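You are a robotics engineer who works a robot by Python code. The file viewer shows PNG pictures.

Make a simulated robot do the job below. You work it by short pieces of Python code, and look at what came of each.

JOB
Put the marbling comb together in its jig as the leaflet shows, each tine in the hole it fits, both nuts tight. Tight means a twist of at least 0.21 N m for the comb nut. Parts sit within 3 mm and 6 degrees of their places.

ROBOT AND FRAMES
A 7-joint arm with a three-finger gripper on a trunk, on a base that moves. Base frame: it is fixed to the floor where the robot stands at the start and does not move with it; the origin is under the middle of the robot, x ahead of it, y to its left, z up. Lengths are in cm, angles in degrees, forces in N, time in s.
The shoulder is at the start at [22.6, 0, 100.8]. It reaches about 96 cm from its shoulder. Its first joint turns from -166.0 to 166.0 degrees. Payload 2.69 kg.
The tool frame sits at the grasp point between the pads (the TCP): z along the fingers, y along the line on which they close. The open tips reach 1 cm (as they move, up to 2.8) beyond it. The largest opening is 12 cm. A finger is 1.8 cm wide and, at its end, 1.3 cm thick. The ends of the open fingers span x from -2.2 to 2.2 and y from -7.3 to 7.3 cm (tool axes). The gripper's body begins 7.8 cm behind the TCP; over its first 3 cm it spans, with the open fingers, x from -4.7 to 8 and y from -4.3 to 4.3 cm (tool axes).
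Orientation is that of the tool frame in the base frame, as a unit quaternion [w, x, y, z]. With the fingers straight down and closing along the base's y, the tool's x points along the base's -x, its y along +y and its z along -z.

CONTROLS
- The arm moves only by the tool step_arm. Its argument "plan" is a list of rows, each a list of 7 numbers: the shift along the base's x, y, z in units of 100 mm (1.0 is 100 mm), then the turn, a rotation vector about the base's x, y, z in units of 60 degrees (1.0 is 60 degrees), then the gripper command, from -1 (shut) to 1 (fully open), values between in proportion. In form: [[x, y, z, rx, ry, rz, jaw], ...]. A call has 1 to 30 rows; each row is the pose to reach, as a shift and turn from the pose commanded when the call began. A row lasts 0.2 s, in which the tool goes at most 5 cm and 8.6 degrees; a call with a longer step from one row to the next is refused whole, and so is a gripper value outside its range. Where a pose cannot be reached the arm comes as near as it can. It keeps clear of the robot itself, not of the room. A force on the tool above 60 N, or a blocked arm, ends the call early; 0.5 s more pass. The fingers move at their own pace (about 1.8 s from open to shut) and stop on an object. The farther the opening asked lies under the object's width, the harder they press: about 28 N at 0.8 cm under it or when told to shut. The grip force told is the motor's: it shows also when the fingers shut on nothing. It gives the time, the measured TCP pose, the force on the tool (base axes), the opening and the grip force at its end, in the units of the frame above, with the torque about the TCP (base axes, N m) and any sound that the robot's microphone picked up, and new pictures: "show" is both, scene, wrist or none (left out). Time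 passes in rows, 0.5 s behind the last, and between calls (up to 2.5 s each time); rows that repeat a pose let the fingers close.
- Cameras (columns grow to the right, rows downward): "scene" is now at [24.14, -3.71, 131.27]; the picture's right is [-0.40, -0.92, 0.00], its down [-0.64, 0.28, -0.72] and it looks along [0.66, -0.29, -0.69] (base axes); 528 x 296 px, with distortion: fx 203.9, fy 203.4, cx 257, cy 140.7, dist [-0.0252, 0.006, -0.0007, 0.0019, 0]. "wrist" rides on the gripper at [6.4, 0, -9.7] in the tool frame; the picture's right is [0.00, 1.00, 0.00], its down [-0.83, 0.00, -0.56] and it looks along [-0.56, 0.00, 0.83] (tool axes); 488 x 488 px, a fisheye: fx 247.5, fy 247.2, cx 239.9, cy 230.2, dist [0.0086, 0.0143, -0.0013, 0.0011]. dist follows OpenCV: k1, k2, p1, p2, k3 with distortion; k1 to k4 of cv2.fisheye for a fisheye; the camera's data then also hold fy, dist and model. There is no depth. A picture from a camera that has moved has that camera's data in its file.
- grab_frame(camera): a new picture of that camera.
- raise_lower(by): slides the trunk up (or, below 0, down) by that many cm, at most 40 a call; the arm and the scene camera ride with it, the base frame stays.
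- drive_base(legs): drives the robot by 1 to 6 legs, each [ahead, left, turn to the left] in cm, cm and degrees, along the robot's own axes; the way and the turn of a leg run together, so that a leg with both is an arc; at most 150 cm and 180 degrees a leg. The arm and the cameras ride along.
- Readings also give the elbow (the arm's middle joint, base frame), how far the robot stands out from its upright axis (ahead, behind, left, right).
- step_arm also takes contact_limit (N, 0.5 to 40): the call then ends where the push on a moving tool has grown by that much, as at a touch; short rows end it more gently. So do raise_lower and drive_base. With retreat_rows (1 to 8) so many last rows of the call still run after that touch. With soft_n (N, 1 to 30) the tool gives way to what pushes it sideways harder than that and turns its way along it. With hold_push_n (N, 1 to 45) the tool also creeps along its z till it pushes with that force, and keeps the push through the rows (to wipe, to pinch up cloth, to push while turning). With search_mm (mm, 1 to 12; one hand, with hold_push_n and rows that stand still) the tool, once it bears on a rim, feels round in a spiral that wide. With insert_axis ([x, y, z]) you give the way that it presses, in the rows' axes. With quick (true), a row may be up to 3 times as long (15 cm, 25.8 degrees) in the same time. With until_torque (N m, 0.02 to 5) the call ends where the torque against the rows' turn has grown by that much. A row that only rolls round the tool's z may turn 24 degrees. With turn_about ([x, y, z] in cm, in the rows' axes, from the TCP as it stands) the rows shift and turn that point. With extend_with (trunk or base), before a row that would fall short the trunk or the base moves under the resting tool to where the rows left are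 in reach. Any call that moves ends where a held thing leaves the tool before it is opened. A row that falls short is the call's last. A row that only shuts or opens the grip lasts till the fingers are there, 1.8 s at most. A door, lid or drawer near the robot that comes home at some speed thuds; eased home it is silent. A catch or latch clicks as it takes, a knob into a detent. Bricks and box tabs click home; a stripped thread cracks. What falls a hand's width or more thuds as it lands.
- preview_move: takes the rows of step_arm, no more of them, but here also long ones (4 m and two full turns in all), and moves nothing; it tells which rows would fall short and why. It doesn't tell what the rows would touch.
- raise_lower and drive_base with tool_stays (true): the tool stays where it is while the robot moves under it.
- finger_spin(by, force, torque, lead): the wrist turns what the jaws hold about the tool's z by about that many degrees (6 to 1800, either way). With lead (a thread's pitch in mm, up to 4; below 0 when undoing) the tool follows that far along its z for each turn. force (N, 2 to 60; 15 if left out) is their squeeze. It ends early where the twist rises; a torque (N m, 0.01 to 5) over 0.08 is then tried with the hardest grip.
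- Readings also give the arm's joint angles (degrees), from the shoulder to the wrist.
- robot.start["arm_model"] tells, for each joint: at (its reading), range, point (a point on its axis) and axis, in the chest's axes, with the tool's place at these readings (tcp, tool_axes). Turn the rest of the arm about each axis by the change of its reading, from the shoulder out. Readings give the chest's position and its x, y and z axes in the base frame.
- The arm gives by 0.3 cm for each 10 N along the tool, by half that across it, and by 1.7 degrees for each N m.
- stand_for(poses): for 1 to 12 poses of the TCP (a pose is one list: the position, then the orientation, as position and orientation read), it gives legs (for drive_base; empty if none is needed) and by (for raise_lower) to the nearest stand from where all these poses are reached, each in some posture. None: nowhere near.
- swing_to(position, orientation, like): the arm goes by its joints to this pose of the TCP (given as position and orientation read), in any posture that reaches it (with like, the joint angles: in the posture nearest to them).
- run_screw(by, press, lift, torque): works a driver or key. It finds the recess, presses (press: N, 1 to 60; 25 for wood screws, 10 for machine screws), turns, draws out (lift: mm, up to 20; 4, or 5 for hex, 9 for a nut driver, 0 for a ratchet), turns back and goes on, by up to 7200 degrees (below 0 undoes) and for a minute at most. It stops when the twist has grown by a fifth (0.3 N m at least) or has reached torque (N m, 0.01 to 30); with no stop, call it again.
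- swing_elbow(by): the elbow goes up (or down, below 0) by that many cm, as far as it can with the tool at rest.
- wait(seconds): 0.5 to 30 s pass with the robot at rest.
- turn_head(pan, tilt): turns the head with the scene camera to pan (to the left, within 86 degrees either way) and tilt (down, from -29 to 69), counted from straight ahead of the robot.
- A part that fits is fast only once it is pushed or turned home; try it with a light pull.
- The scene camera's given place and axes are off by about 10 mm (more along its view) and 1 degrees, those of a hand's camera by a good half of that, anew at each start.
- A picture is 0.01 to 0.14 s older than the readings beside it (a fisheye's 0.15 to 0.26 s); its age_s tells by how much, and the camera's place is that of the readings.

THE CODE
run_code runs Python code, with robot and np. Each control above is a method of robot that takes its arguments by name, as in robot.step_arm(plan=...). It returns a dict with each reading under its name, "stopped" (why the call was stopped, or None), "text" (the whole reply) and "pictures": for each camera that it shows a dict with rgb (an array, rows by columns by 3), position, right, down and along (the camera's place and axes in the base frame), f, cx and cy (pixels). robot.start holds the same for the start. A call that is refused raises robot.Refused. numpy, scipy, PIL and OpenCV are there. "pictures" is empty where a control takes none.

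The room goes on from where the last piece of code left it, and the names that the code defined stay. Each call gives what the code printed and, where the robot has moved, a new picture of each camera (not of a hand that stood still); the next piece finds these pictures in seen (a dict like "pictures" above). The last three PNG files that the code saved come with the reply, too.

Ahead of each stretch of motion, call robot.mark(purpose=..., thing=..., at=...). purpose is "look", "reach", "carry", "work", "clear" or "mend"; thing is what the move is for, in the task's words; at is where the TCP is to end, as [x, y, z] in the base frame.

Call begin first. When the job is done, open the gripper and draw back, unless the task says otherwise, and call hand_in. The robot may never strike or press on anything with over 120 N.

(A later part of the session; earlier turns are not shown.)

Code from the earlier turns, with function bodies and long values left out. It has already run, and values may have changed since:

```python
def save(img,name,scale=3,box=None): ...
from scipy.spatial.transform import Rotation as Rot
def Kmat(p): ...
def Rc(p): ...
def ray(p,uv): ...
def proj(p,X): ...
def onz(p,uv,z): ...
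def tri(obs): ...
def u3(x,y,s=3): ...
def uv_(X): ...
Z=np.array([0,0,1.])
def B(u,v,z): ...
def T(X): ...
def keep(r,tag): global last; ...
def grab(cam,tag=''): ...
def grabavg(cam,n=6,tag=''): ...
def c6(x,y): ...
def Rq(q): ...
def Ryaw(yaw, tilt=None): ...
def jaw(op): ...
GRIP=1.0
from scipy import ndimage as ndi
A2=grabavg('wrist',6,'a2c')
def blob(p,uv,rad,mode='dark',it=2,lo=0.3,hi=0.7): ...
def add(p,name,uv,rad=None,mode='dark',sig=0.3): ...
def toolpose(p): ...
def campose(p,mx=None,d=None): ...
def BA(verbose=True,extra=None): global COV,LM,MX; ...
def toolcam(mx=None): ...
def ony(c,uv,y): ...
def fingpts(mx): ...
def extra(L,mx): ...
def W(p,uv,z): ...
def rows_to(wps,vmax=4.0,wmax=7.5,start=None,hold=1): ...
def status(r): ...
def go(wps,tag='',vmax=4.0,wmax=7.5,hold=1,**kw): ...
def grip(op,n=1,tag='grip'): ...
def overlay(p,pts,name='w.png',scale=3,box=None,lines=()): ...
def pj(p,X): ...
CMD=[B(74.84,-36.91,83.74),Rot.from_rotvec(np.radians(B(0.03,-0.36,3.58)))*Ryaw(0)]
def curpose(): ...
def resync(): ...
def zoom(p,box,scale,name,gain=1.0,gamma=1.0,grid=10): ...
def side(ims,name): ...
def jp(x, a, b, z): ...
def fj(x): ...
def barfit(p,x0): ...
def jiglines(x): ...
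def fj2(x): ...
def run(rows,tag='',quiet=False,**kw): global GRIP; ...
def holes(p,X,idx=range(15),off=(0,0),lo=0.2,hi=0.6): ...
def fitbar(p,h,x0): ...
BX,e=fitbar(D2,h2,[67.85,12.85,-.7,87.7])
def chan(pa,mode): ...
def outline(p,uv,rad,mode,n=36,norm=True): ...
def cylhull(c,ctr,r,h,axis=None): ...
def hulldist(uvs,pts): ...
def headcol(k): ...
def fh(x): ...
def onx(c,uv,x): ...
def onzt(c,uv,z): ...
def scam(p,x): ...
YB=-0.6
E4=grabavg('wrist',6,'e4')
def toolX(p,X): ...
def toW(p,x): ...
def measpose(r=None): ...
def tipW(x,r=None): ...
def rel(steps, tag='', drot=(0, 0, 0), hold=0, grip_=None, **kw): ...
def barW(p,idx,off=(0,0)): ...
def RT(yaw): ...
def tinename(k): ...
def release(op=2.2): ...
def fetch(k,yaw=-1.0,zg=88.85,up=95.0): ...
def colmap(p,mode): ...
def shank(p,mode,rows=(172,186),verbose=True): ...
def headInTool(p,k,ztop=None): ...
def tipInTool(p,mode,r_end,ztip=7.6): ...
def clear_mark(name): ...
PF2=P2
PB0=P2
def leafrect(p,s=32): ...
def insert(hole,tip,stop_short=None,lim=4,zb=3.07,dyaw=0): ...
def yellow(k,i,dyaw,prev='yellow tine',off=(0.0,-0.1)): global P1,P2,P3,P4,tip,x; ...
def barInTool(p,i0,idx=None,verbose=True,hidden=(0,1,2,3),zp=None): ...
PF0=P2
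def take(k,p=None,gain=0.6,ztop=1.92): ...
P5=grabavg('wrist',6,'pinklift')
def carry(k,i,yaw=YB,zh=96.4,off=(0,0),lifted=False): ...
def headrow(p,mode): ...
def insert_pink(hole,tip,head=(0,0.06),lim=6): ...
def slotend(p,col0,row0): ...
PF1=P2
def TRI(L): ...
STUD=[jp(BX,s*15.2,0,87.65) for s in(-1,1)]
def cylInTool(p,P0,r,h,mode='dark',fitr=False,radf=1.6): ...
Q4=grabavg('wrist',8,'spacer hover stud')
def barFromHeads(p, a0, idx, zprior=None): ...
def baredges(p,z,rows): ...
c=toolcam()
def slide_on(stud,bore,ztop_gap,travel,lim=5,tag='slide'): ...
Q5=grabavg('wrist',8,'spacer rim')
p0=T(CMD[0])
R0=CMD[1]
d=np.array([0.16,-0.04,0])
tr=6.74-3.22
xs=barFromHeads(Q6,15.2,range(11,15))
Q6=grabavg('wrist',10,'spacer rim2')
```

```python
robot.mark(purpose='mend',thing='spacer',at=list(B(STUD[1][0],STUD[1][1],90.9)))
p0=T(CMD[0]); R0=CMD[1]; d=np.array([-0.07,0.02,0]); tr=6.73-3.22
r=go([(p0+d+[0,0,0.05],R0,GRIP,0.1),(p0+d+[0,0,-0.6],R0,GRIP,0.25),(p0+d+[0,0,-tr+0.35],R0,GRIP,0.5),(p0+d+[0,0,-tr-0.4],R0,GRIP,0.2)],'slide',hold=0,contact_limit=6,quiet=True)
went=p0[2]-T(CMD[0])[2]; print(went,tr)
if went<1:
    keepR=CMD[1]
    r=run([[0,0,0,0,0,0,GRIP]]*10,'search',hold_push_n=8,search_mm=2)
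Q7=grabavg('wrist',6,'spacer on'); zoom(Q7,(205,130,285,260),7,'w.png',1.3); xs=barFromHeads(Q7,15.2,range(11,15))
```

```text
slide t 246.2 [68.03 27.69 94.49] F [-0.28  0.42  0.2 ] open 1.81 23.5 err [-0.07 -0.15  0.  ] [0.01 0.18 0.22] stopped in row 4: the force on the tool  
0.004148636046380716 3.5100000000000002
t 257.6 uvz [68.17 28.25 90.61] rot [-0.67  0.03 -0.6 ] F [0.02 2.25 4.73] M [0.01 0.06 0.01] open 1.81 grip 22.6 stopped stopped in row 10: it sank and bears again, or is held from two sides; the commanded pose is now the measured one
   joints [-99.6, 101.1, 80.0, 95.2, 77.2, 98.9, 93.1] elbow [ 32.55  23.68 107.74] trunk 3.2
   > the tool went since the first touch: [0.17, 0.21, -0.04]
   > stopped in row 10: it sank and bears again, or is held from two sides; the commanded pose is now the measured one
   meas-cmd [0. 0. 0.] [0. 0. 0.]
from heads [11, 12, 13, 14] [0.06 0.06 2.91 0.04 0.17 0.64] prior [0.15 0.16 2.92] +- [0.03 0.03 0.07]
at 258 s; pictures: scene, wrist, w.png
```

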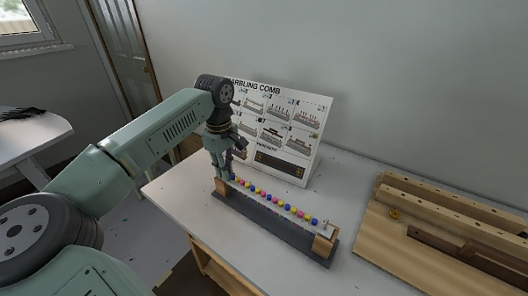

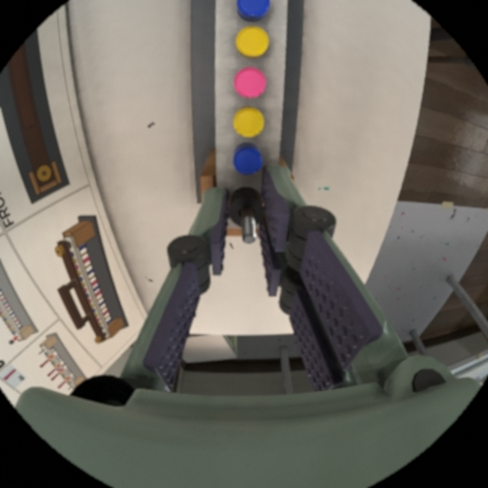

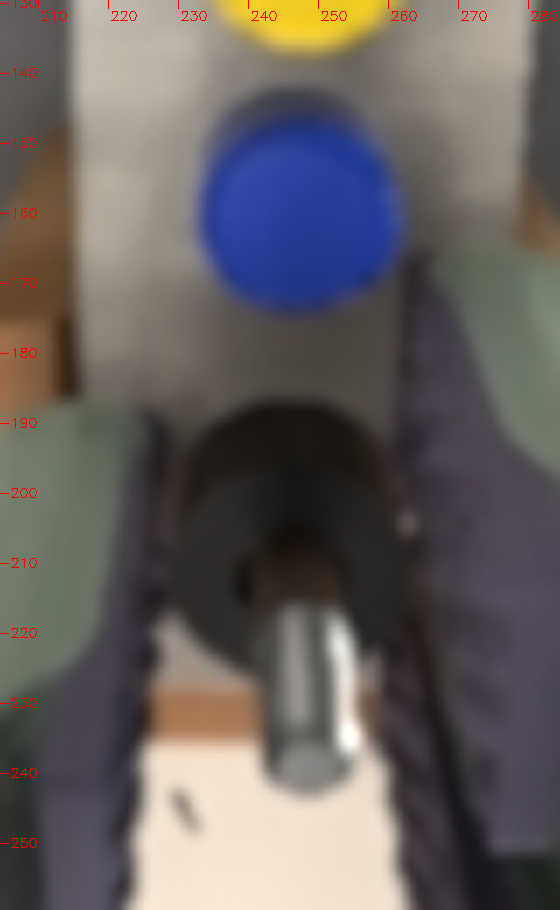

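```python
print(onzt(c,(246.08,211.78),1.75))
print('spacerR',*TRI([(PB0,(242,64)),(PF0,(128.8,128.5)),(PF1,u3(254,145,2))]), W(PB0,(242,64),82.07),W(PF0,(128.8,128.5),82.07))
print('rack corners',W(PF0,u3(189,347,2),85.65),W(PF0,u3(270,343,2),85.65),W(PF1,u3(166,213,2),85.65),W(PF1,u3(257,195,2),85.65))
SPR=np.array([98.54,-44.6,82.07])
RB=Rot.identity(); PB=np.zeros(3)
for yaw in (30,):
    P=SPR+T(Ryaw(yaw).apply([0.6,0,0])); print(P)
    p0=T(CMD[0])
    print(robot.preview_move(plan=rows_to([((p0[0],p0[1],95),CMD[1],GRIP,10),((76,3,96),RT(0),0,10),((P[0],P[1],91),RT(yaw),0,10),((P[0],P[1],83.95),RT(yaw),0,2)],wmax=30))['text'])
```

```text
[[-0.02  0.07  1.75]]
spacerR [ 98.55 -44.59  82.17] [-0.3 -0.6  0.9  0.4 -0.7  0.1] [[ 98.53 -44.55  82.07]] [[ 98.67 -44.6   82.07]]
rack corners [[ 99.76 -42.82  85.65]] [[ 97.07 -42.73  85.65]] [[ 99.86 -42.95  85.65]] [[ 97.   -42.98  85.65]]
[ 98.84 -45.12  82.07]
would fall short: row 10 (row 10: the arm is stretched; short by 0.7 cm and 0.0 degrees; another posture of the arm reaches the last pose; with extend_with the robot looks for a place from which the rows are in reach)
at 258 s; pictures: scene, wrist
```

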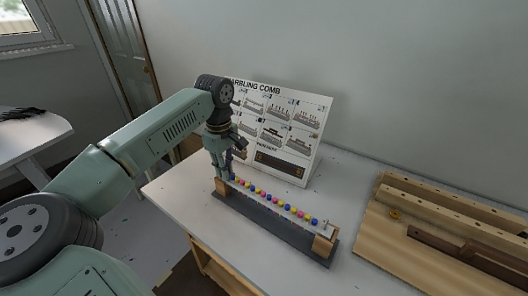

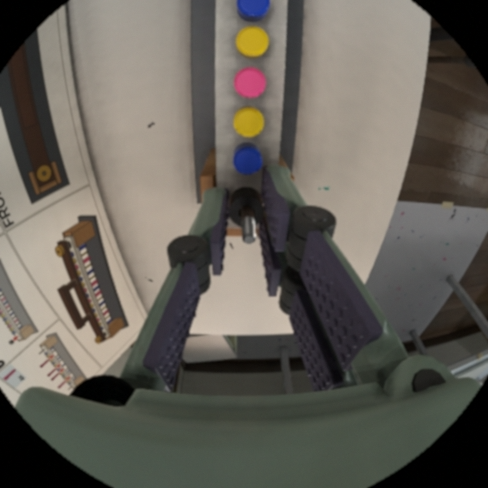

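```python
ERR=[]
clear_mark('spacer'); release(2.9)
p0=T(CMD[0]); go([((p0[0],p0[1]-0.1,95.5),RT(-0.6),jaw(3.0),2.5),((p0[0]+2,p0[1]-3,97),RT(-0.6),jaw(3.0))],'up',hold=1,quiet=True)
Q8=grabavg('wrist',4,'after spacer')
robot.mark(purpose='reach',thing='second spacer',at=list(B(98.8,-45.1,83.95)))
b0=np.array(last['robot x, y, heading']); r=keep(robot.drive_base(legs=[[0,-8,0]]),'drive'); status(r); b1=np.array(r['robot x, y, heading']); print(b0,b1)
Rb=Rot.from_rotvec(np.radians(b1[2]-b0[2])*Z); CMD[0]=np.r_[b1[:2],0]+Rb.apply(CMD[0]-np.r_[b0[:2],0]); CMD[1]=Rb*CMD[1]
print(T(np.array(r['position'])-CMD[0]))
zoom(Q8,(205,140,285,260),7,'w.png',1.2)
```

```text
open t 258.2 [68.15 28.32 90.57] F [-0.52 -0.87  1.65] open 2.9 0.1 err [-0.02  0.07 -0.04] [0. 0. 0.]  
up t 259.5 [70.21 25.37 96.94] F [-1.13 -0.68  0.  ] open 2.9 0.1 err [ 0.04  0.12 -0.06] [ 0.19 -0.13 -0.  ]  
t 261.0 uvz [70.29 17.01 96.89] rot [ 0.19 -0.13 -0.6 ] F [-0.49  0.66 -0.7 ] M [-0.06  0.01  0.01] open 2.9 grip 0.1 stopped None
   joints [-95.9, 106.4, 75.6, 93.0, 72.7, 102.7, 89.5] elbow [ 35.13  14.31 111.37] trunk 3.2
[  7.31 -15.67 -22.4 ] [  3.9  -23.86 -22.5 ]
[ 0.09  0.73 -0.11]
at 261 s; pictures: scene, wrist, w.png
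```

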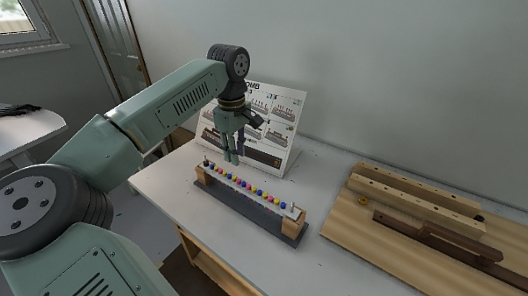

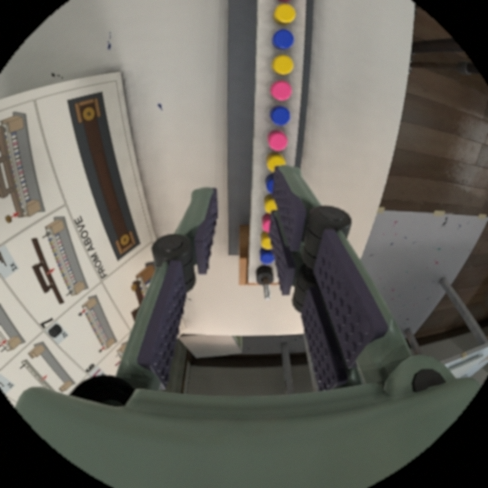

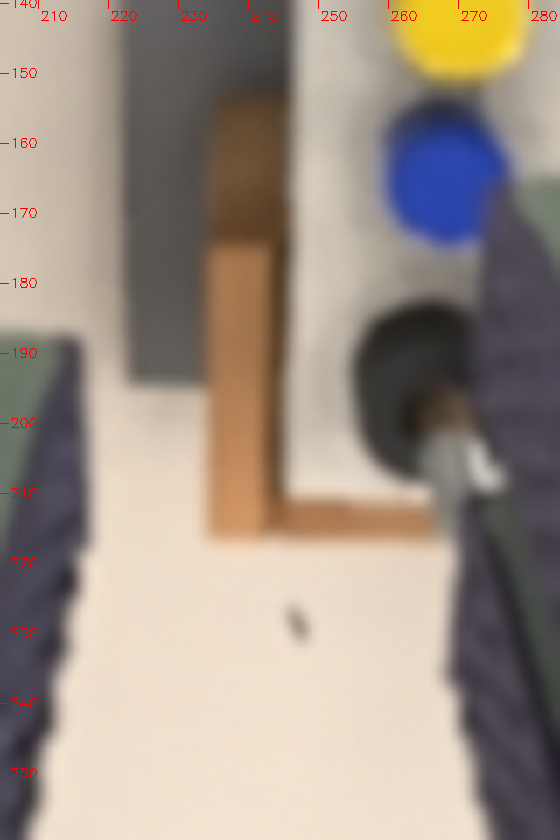

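```python
r=keep(robot.wait(seconds=0.5),'w'); status(r); print(r['robot x, y, heading'],r['chest position'],T(np.array(r['position'])-CMD[0]))
CMD[0]=np.array(r['position'])
P=SPR+T(Ryaw(30).apply([0.62,0,0]))
wps=[((77,0,97),RT(5),jaw(3.0)),((P[0]-2,P[1]+3,93),RT(30),jaw(3.0)),((P[0],P[1],89.5),RT(30),jaw(3.0),2.2)]
print(robot.preview_move(plan=rows_to(wps+[((P[0],P[1],83.95),RT(30),0,2)]))['text'])
go(wps,'to spacer R',vmax=4.5,hold=3,quiet=True)
Q1=grabavg('wrist',6,'spacerR hover'); overlay(Q1,[SPR],'w.png',5,(140,100,340,280),[[(99.78,-35,85.65),(99.68,-42.9,85.65),(96.95,-42.85,85.65),(97.1,-35,85.65)]])
P0=toolX(Q1,SPR-[0,0,0.6]); print(P0,cylInTool(Q1,P0,0.9,1.2,radf=1.4))
```

```text
t 261.5 uvz [70.27 16.95 96.99] rot [ 0.22 -0.29 -0.76] F [0.03 0.09 0.06] M [ 0.01 -0.01  0.02] open 2.9 grip 0.1 stopped None
   joints [-95.9, 106.4, 75.6, 93.0, 72.7, 102.7, 89.5] elbow [ 35.13  14.31 111.37] trunk 3.2
[3.89, -23.89, -22.5] [15.74, -28.29, 100.45] [ 0.07  0.67 -0.01]
every row is in reach
to spacer R t 265.9 [ 99.07 -44.97  89.54] F [ 0.29 -0.05 -0.21] open 2.9 0.0 err [0.22 0.17 0.04] [ 0.29 -0.22 -0.38]  
[-0.56  0.33  8.07] (array([-0.56,  0.12,  0.9 ]), np.float64(0.2627320170492169))
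at 266 s; pictures: scene, wrist, w.png
```

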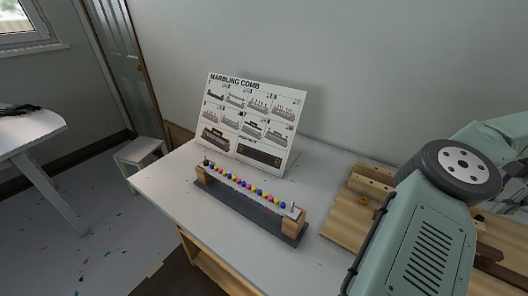

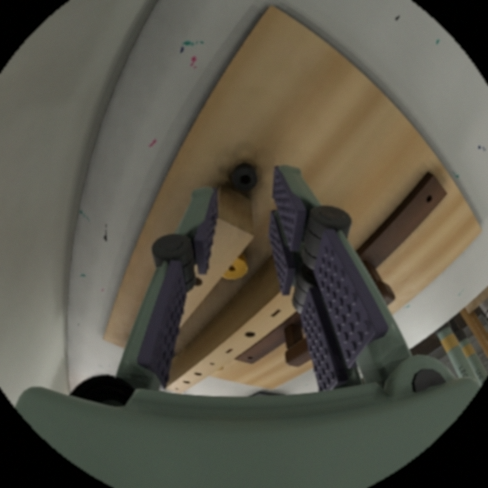

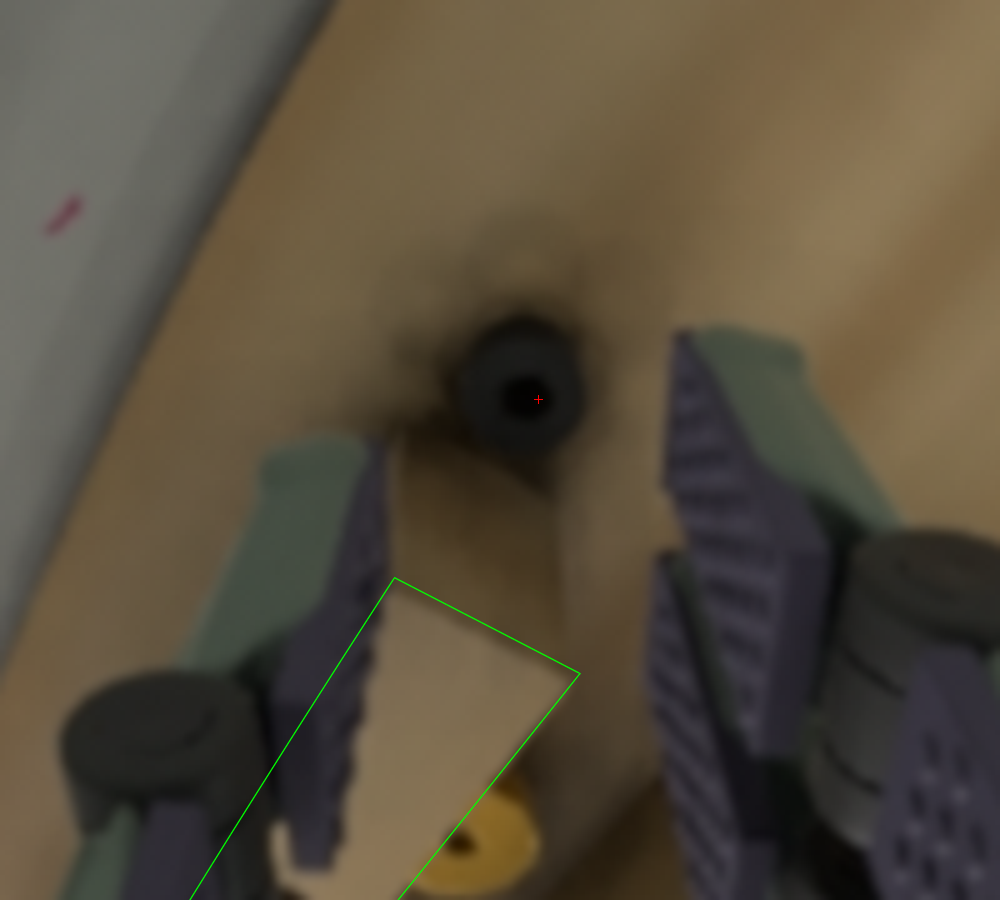

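```python
p0=T(CMD[0]); d=T(CMD[1].apply([0.04,0.08,0]))
r=go([(p0+d+[0,0,-1.5],CMD[1],jaw(2.7),0.5),(np.r_[(p0+d)[:2],83.97],CMD[1],jaw(2.7),0.5)],'down',hold=1,contact_limit=5,quiet=True)
Q2=grabavg('wrist',4,'spacerR pre'); P0=toolX(Q2,SPR-[0,0,0.6]); h,e=cylInTool(Q2,P0,0.9,1.2,radf=1.3); print(P0,h,e)
zoom(Q2,(205,170,285,260),9,'w.png',2.5)
```

```text
down t 269.0 [ 98.83 -45.16  83.98] F [ 0.49 -0.66  0.5 ] open 2.7 0.0 err [0.02 0.05 0.01] [ 0.47 -0.04  0.1 ]  
[-0.61 -0.02  2.51] [-0.58 -0.05  0.9 ] 0.4548815363434704
at 269 s; pictures: scene, wrist, w.png
```

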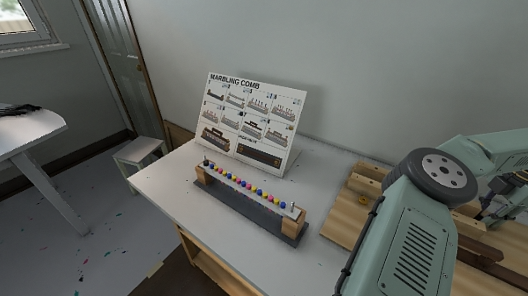

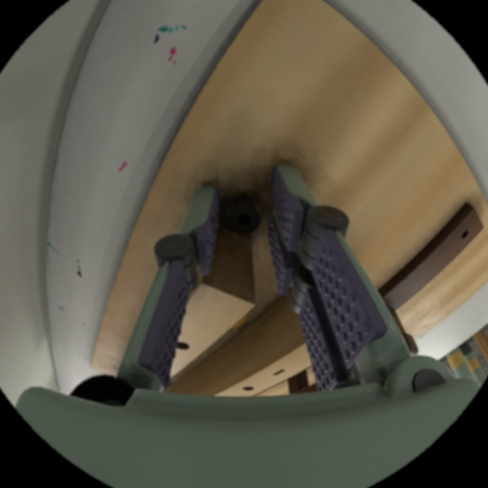

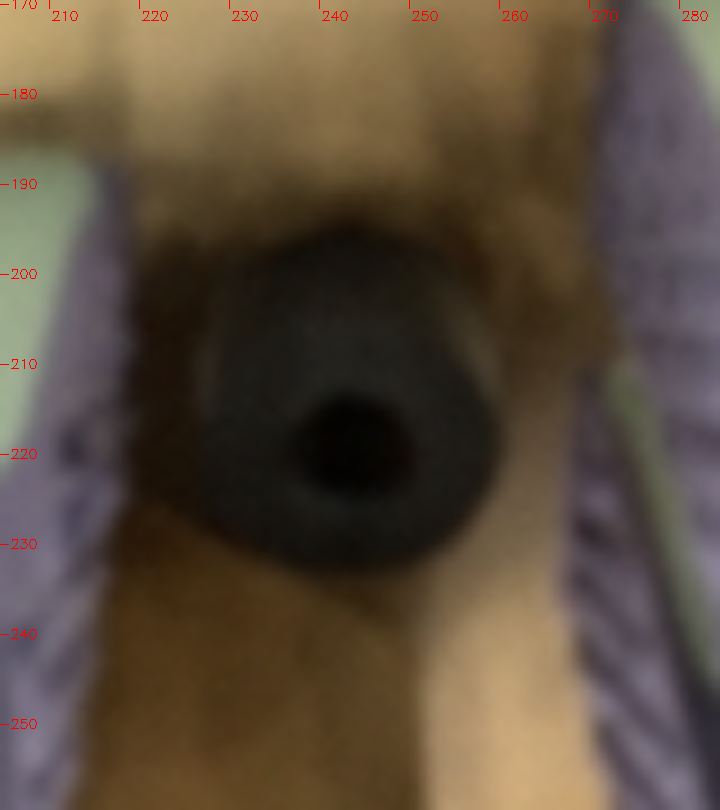

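```python
grip(1.0)
Q3=grabavg('wrist',6,'spacerR held'); ims=[zoom(Q3,(215,180,275,250),9,None,2.5)]; side(ims,'w.png')
assert 1.6<last['opening']<1.95
b=blob(Q3,(245,219),11); bore=onzt(c,b,1.87)[0]; print('bore',b,bore)
S_=STUD[0]+[0.0,0.0,0]-T(Ryaw(YB).apply([bore[0],bore[1],0])); p0=T(CMD[0])
robot.mark(purpose='carry',thing='second spacer',at=list(B(S_[0],S_[1],90.75)))
go([((p0[0],p0[1]-0.1,90),CMD[1],GRIP,2.2),((p0[0]-3,p0[1]+2,94),RT(26),GRIP),((72,-7,97),RT(YB),GRIP),((S_[0],S_[1],96.6),RT(YB),GRIP,2.2),((S_[0],S_[1],95.1),RT(YB),GRIP,0.7)],'hover',vmax=4.5,hold=3,quiet=True)
Q4=grabavg('wrist',8,'spacerR hover stud'); overlay(Q4,[STUD[0],STUD[0]+[0,0,3.73]],'w2.png',8,(205,120,285,260),[[jp(BX,-12,-1.6,87.65),jp(BX,-17,-1.6,87.65),jp(BX,-17,1.6,87.65),jp(BX,-12,1.6,87.65)]])
```

```text
t 269.8 uvz [ 98.83 -45.16  83.97] rot [ 0.45 -0.16 30.1 ] F [-0.07 -0.1  -0.24] M [-0.02 -0.02 -0.02] open 1.78 grip 20.5 stopped None
   joints [-2.2, 101.0, 100.1, 48.0, 75.5, 90.2, 14.9] elbow [ 70.9  -22.22 106.47] trunk 3.2
   meas-cmd [0.02 0.05 0.  ] [ 0.47 -0.04  0.1 ]
bore [243.65 223.14] [-0.77 -0.03  1.87]
hover t 274.5 [67.6  -2.86 95.06] F [ 0.42 -0.05  0.14] open 1.78 20.0 err [-0.04  0.24 -0.04] [ 0.41 -0.    0.16]
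at 275 s; pictures: scene, wrist, w.png, w2.png
```

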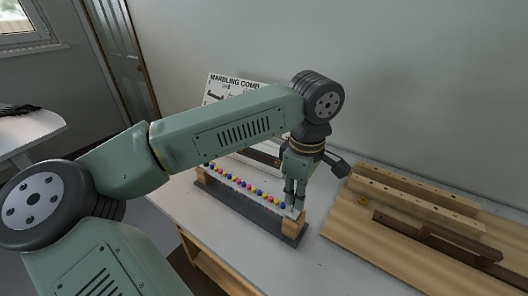

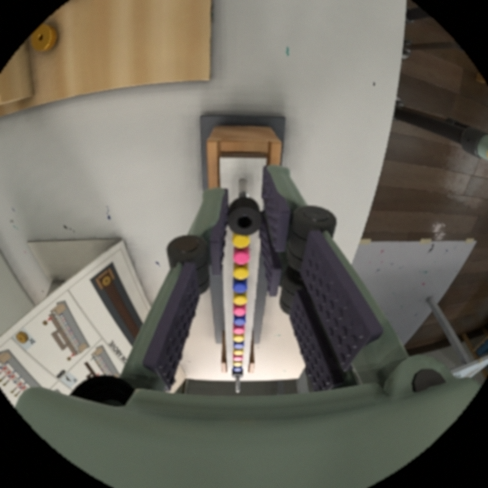

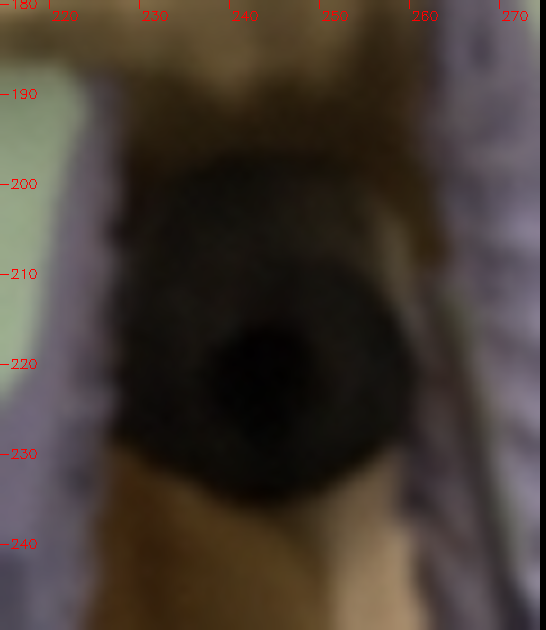

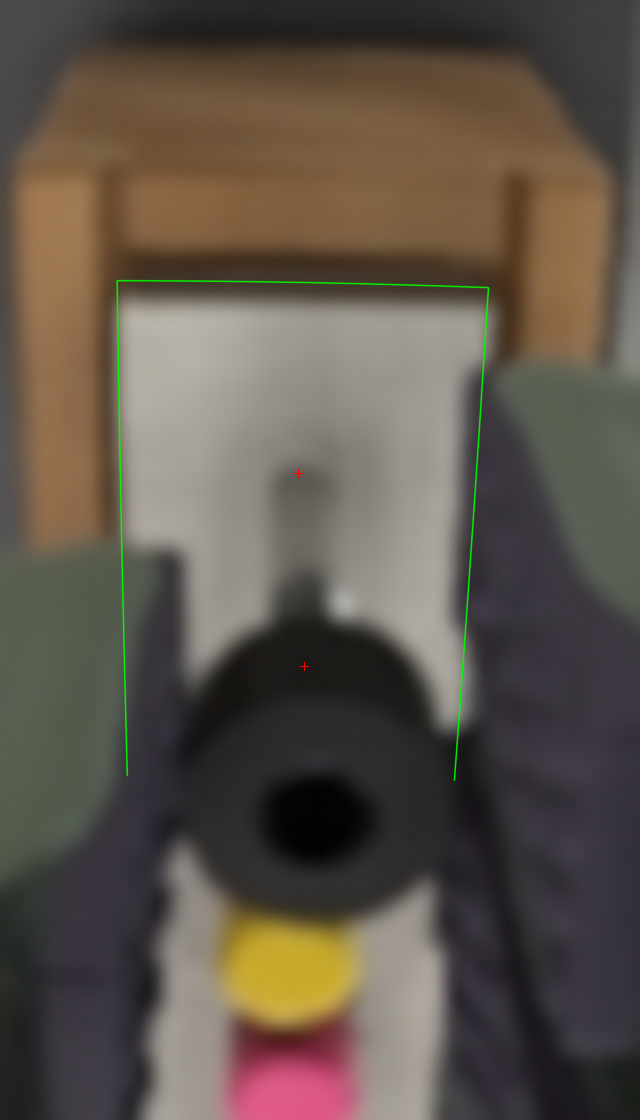

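```python
def endedge(p,r0,cols=(230,238,250,256)):
    g=p['avg'].mean(2); out=[]
    for x_ in cols:
        ys=np.arange(r0-5,r0+5,0.1); pr=ndi.map_coordinates(g,[ys,ys*0+x_],order=3); out.append((x_,ys[np.argmax(np.gradient(ndi.gaussian_filter1d(pr,5)))]))
    return np.array(out)
zb=7.38
E=onzt(c,endedge(Q4,157),zb); print('end',E[:,0],'stud x',E[:,0].mean()-1.8)
print(baredges(Q4,zb,[160,162,164]).T)
print('stud near edge',onzt(c,(242.8,178.2),zb)-[0.3,0,0])
# calibrate end-to-stud distance on the earlier picture with open holes
x0=barInTool(E4,0,idx=range(4,15)) if False else np.array([-0.09,-0.17,8.73]); print('end to hole0',onzt(c,endedge(E4,109,(228,236,248,254)),8.73)[:,0].mean()-x0[0], 'stud near edge to hole0',onzt(c,(240.8,129.3),8.73)[0,0]-x0[0])
b=blob(Q4,(244.2,221.8),11); print('bore',b,[onzt(c,b,z)[0] for z in (1.8,1.88,1.95)])
print(proj(c,[[-0.68+0.9,0,3.08],[-0.68-0.9,0,1.88],[-0.68+0.9,0,1.88]]))
g=Q4['avg'].mean(2); print(np.round(g[192:240,244]))
xs=barFromHeads(Q4,-15.2,range(1,8))
```

```text
end [1.15 1.14 1.15 1.15] stud x -0.6518524110410508
[[ 0.96  0.81  0.66]
 [-0.03 -0.05 -0.05]
 [ 3.26  3.26  3.25]]
stud near edge [[-0.73  0.    7.38]]
end to hole0 4.473984998636469 stud near edge to hole0 2.963694558109111
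bore [244.07 221.93] [array([-0.66, -0.01,  1.8 ]), array([-0.71, -0.01,  1.88]), array([-0.75, -0.01,  1.95])]
[[244.28 196.17]
 [243.87 235.52]
 [244.77 206.48]]
[ 73.  64.  60.  55.  47.  35.  27.  26.  26.  26.  25.  25.  25.  26.  29.  35.  41.  42.  42.  42.  43.  46.  50.  48.  34.  14.   4.   3.   3.
   3.   3.   2.   2.   2.   3.  15.  30.  43.  48.  48.  47.  46.  54.  77. 107. 127. 135. 136.]
from heads [1, 2, 3, 4, 5, 6, 7] [-0.85 -0.    7.37 -0.16  0.05  0.58] prior [-0.48 -0.07  7.39] +- [0.09 0.04 0.08]
at 275 s; pictures: none, as the robot has not moved
```

```python
left=slide_on((-0.76,-0.03),(-0.69,-0.01),0.55,4.3)
Q5=grabavg('wrist',6,'spacerR on'); zoom(Q5,(205,130,285,270),7,'w.png',1.3)
```

```text
slide t 277.8 [67.62 -3.07 90.77] F [-0.38  0.39  0.2 ] open 1.78 20.4 err [-0.04 -0.04  0.  ] [ 0.41 -0.    0.16] stopped in row 14: the force on the tool 
   corr [0.02 0.07] went 4.33 of 4.3
at 278 s; pictures: scene, wrist, w.png
```

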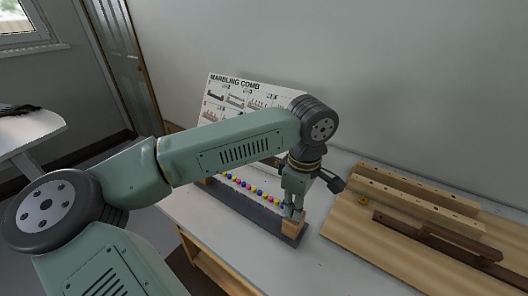

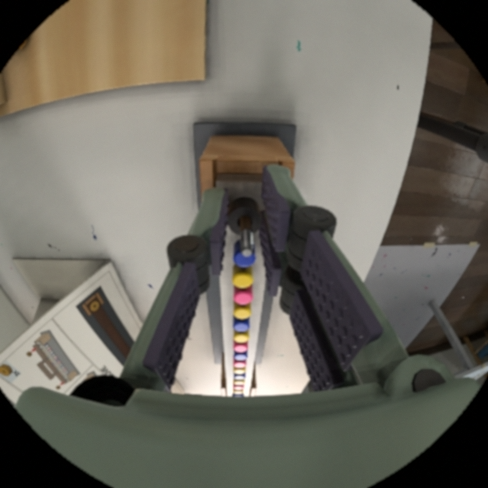

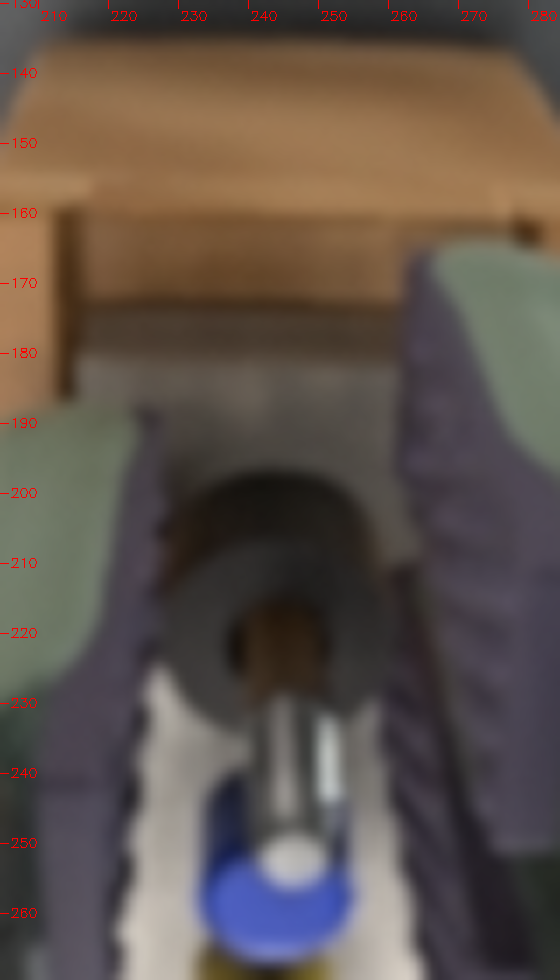

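```python
QR5=Q5; QR4=Q4
print('handle R far',*TRI([(A2,u3(287,264)),(PF2,u3(783,2,2)),(PF1,u3(757,159,2)),(PF0,u3(737,296,2))]))
print('handle R near',*TRI([(PF2,u3(840,22,2)),(PF1,u3(821,178,2)),(PF0,u3(797,318,2))]))
print('handle L near',*TRI([(PF2,u3(745,483,2)),(P5,(334,119)),(PB0,u3(854,562,2))]))
CAP=np.array([83.66,-37.16,0])
RB=Rot.from_rotvec(np.radians(B(-0.35,0.1,0))); PB=np.array([0,-0.08,0])
clear_mark('second spacer'); release(2.9)
robot.mark(purpose='reach',thing='handle cap',at=list(B(CAP[0],CAP[1],88)))
p0=T(CMD[0]); P=CAP+PB
go([((p0[0],p0[1],95.3),CMD[1],GRIP,2.5),((p0[0]+3,p0[1]-5,96.5),RT(-0.8),jaw(3.5)),((P[0],P[1]+1,95.5),RT(-1.05),jaw(4.6)),((P[0],P[1],93),RT(-1.05),jaw(4.6),1.6)],'to cap',vmax=4.5,hold=3,quiet=True)
K1=grabavg('wrist',6,'cap hover'); overlay(K1,[(83.95,-21.95,81.75),(83.66,-37.16,87)],'w.png',3.5,(120,0,370,330))
```

```text
handle R far [ 84.39 -44.13  86.22] [ 0.6 -2.5 -6.  -2.1  1.9  1.7  2.3  3.8]
handle R near [ 82.62 -44.02  86.5 ] [-1.7 -1.   0.5  1.5  1.  -0.4]
handle L near [ 82.87 -30.39  86.59] [-1.4 -0.5  1.6 -0.6 -0.5  0.7]
open t 278.6 [67.63 -3.07 90.77] F [-0.07 -0.09  0.05] open 2.93 0.0 err [-0.03 -0.03  0.  ] [ 0.41 -0.    0.16]  
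to cap t 282.1 [ 83.83 -37.2   93.27] F [0.   0.07 0.14] open 4.55 0.0 err [0.17 0.04 0.27] [ 0.23  0.12 -0.22]
at 282 s; pictures: scene, wrist, w.png
```

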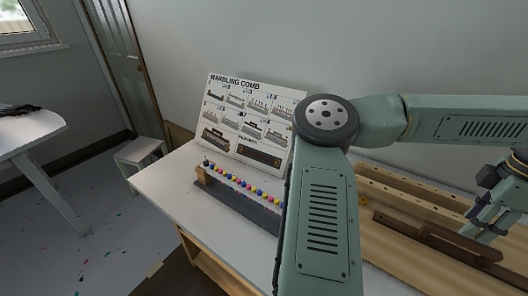

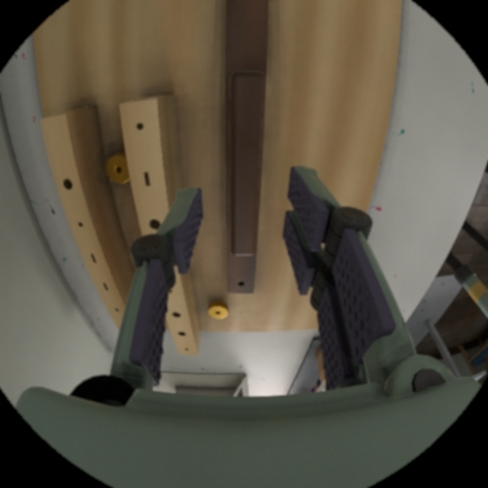

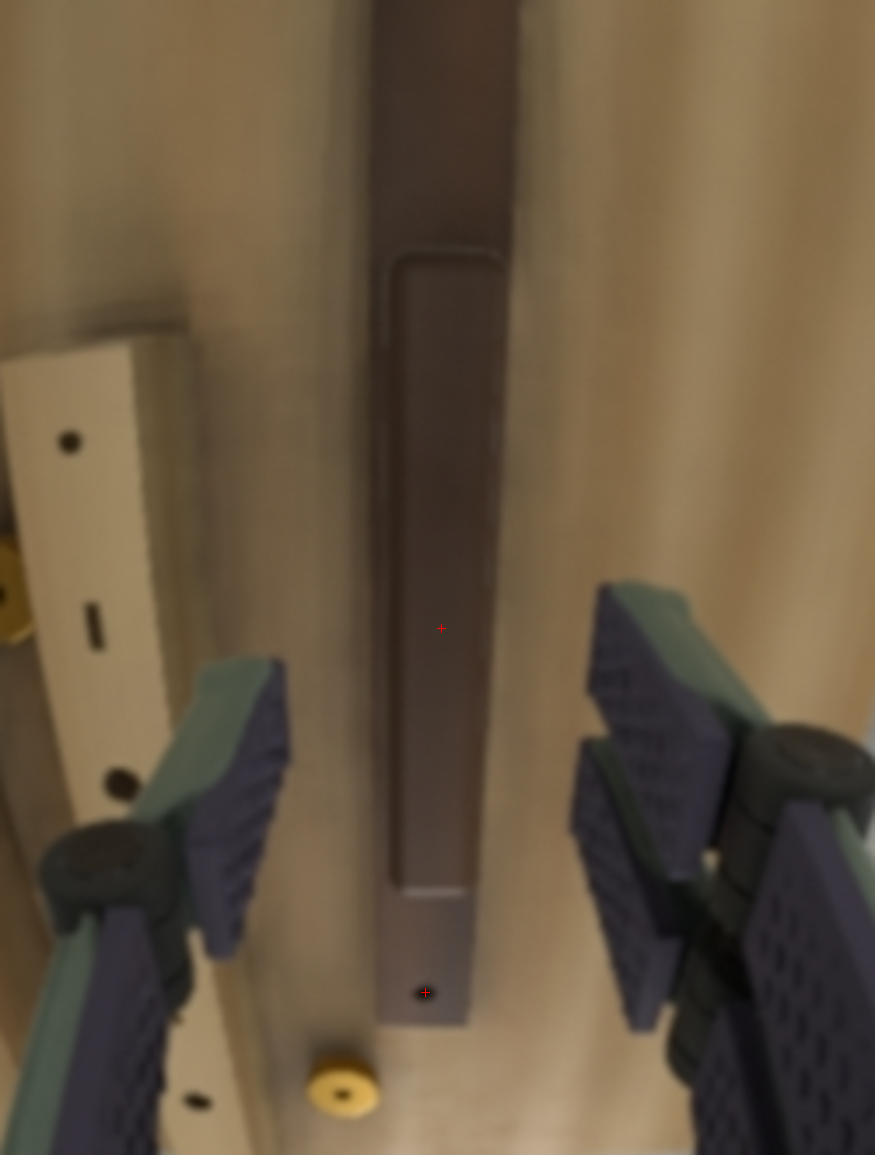

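```python
def edges(p,z,rows,lr=(205,236),rr=(250,290),sign=-1,ch=None):
    g=p['avg'].mean(2) if ch is None else ch; out=[]
    for y in rows:
        xs=np.arange(lr[0],rr[1],0.1); pr=np.mean([ndi.map_coordinates(g,[xs*0+y+k,xs],order=3) for k in(-1,0,1)],0); d=sign*np.gradient(ndi.gaussian_filter1d(pr,5))
        l=xs[np.argmax(np.where(xs<lr[1],d,-99))]; r_=xs[np.argmin(np.where(xs>rr[0],d,99))]; A=onzt(c,[(l,y),(r_,y)],z); out.append((A[:,0].mean(),A[:,1].mean(),A[1,1]-A[0,1],l,r_))
    return np.array(out)
E=edges(K1,11.35,[8,30,55,120,160,200,240,265,285],(215,236),(250,275)); print(E.T); k=np.polyfit(E[:,0],E[:,1],1); print('yaw',np.degrees(k[0]),'y',k[1])
print('hole',onzt(c,blob(K1,(241.3,283.5),5),11.35),'handle ends',onzt(c,[(247,70.5),(243,254.7)],6.45))
p0=T(CMD[0]); d=T(CMD[1].apply([0,k[1],0]))
go([(np.r_[(p0+d)[:2],87.7],CMD[1],jaw(3.4))],'down',vmax=1.8,hold=1,quiet=True)
K2=grabavg('wrist',3,'cap pre')
E=edges(K2,5.95,[8,25,45,300,315],(205,236),(250,285)); print(E.T)
save(K2['rgb'],'w.png',2)
```

```text
[[ 12.48  10.62   8.56   3.2   -0.3   -4.18  -8.78 -12.23 -15.47]
 [  0.12   0.12   0.1    0.11   0.12   0.35   0.35  -0.12   0.13]
 [  3.18   3.18   3.21   3.16   3.15   2.71   2.7    3.73   3.3 ]
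 [225.6  225.3  224.6  224.8  225.2  230.4  230.6  222.   226.6 ]
 [268.1  267.5  266.6  263.8  261.8  259.6  256.9  255.5  254.2 ]]
yaw -0.014559375614978907 y 0.1428524711069025
hole [[-15.17   0.18  11.35]] handle ends [[ 7.01  0.08  6.45]
 [-6.7   0.15  6.45]]
down t 283.4 [ 83.54 -37.18  87.87] F [ 0.34 -0.83 -0.9 ] open 3.41 0.1 err [0.02 0.06 0.17] [ 0.38  0.15 -0.22]  
[[ 10.84   9.78   8.55 -11.85 -14.23]
 [ -0.11  -0.12  -0.12   0.1    0.53]
 [  3.15   3.12   3.13   2.68   1.81]
 [216.7  216.5  216.4  227.   236.  ]
 [273.7  272.6  272.2  255.5  254.  ]]
at 283 s; pictures: scene, wrist, w.png
```

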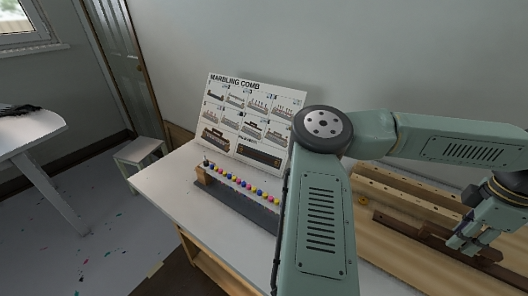

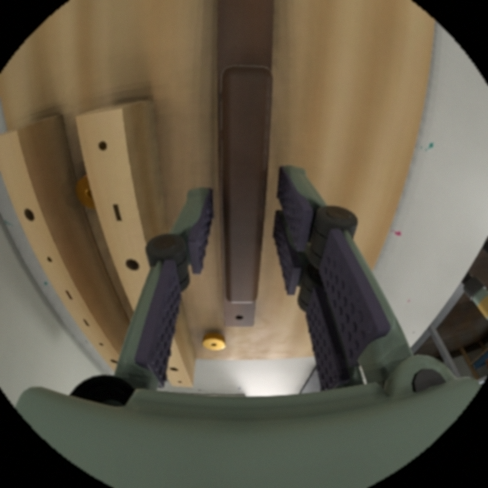

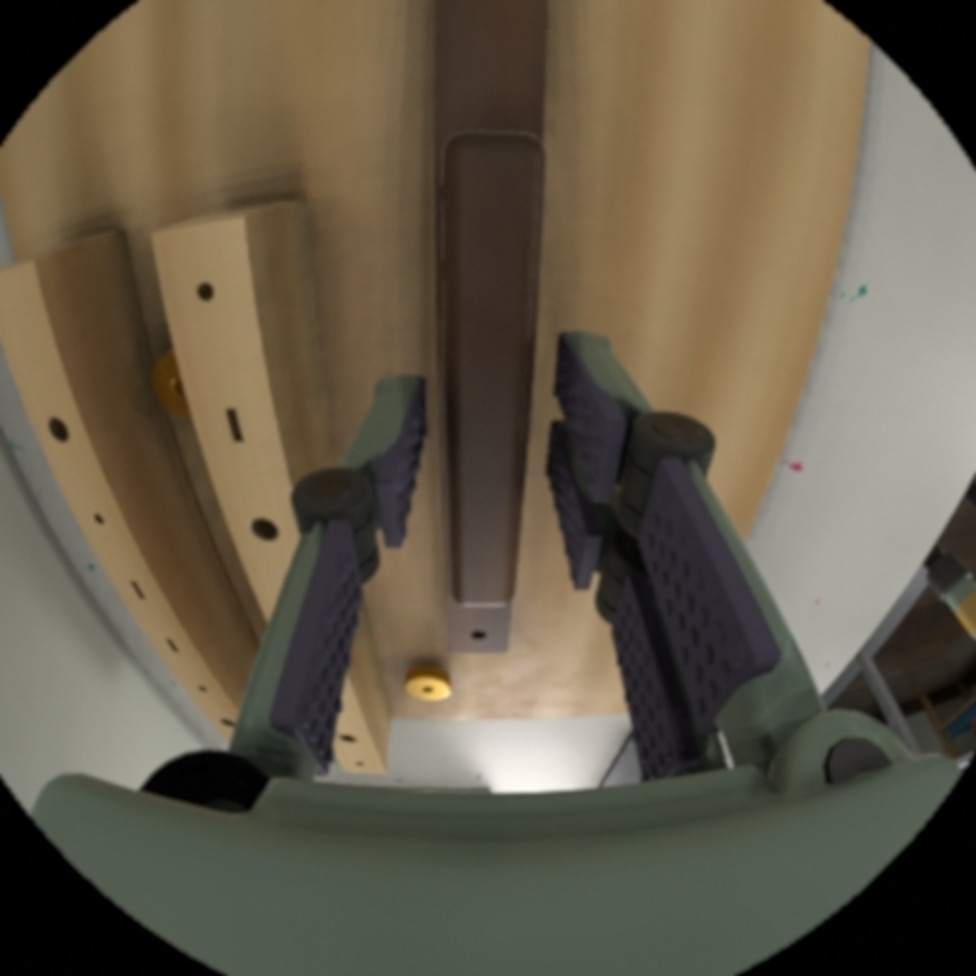

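```python
grip(1.1)
K3=grabavg('wrist',6,'cap held'); assert 1.8<last['opening']<2.6
robot.mark(purpose='carry',thing='handle cap',at=list(B(BX[0],BX[1],95.8)))
p0=T(CMD[0]); P=np.r_[BX[0],BX[1]+0.05,0]+PB
go([((p0[0],p0[1],92),CMD[1],GRIP,2.5),((80,-30,99),RT(-1),GRIP,3.5),((71,-2,101),RT(YB),GRIP),((P[0],P[1],101),RT(YB),GRIP,3),((P[0],P[1],99.2),RT(YB),GRIP,0.8)],'cap hover',vmax=4,hold=3,quiet=True)
K4=grabavg('wrist',10,'cap over studs'); side([zoom(K3,(195,0,295,345),3.5,None,1.5),zoom(K4,(195,0,295,345),3.5,None,1.3)],'w.png')
SK=grabavg('scene',6,'cap'); zoom(SK,(180,120,320,250),9,'s.png',1.3)
```

```text
t 284.4 uvz [ 83.54 -37.17  87.88] rot [ 0.03  0.25 -1.27] F [ 0.34 -0.13 -0.27] M [-0.03  0.01 -0.02] open 2.2 grip 27.2 stopped None
   joints [-31.4, 107.6, 89.0, 98.4, 72.3, 88.4, 24.2] elbow [ 66.8   -5.45 111.65] trunk 3.1
   meas-cmd [0.02 0.07 0.18] [ 0.38  0.15 -0.22]
cap hover t 289.3 [67.75 13.05 99.38] F [-0.1  -0.14 -1.02] open 2.2 27.9 err [-0.1   0.22  0.18] [ 0.38 -0.26 -0.1 ]
at 289 s; pictures: scene, wrist, w.png, s.png
```

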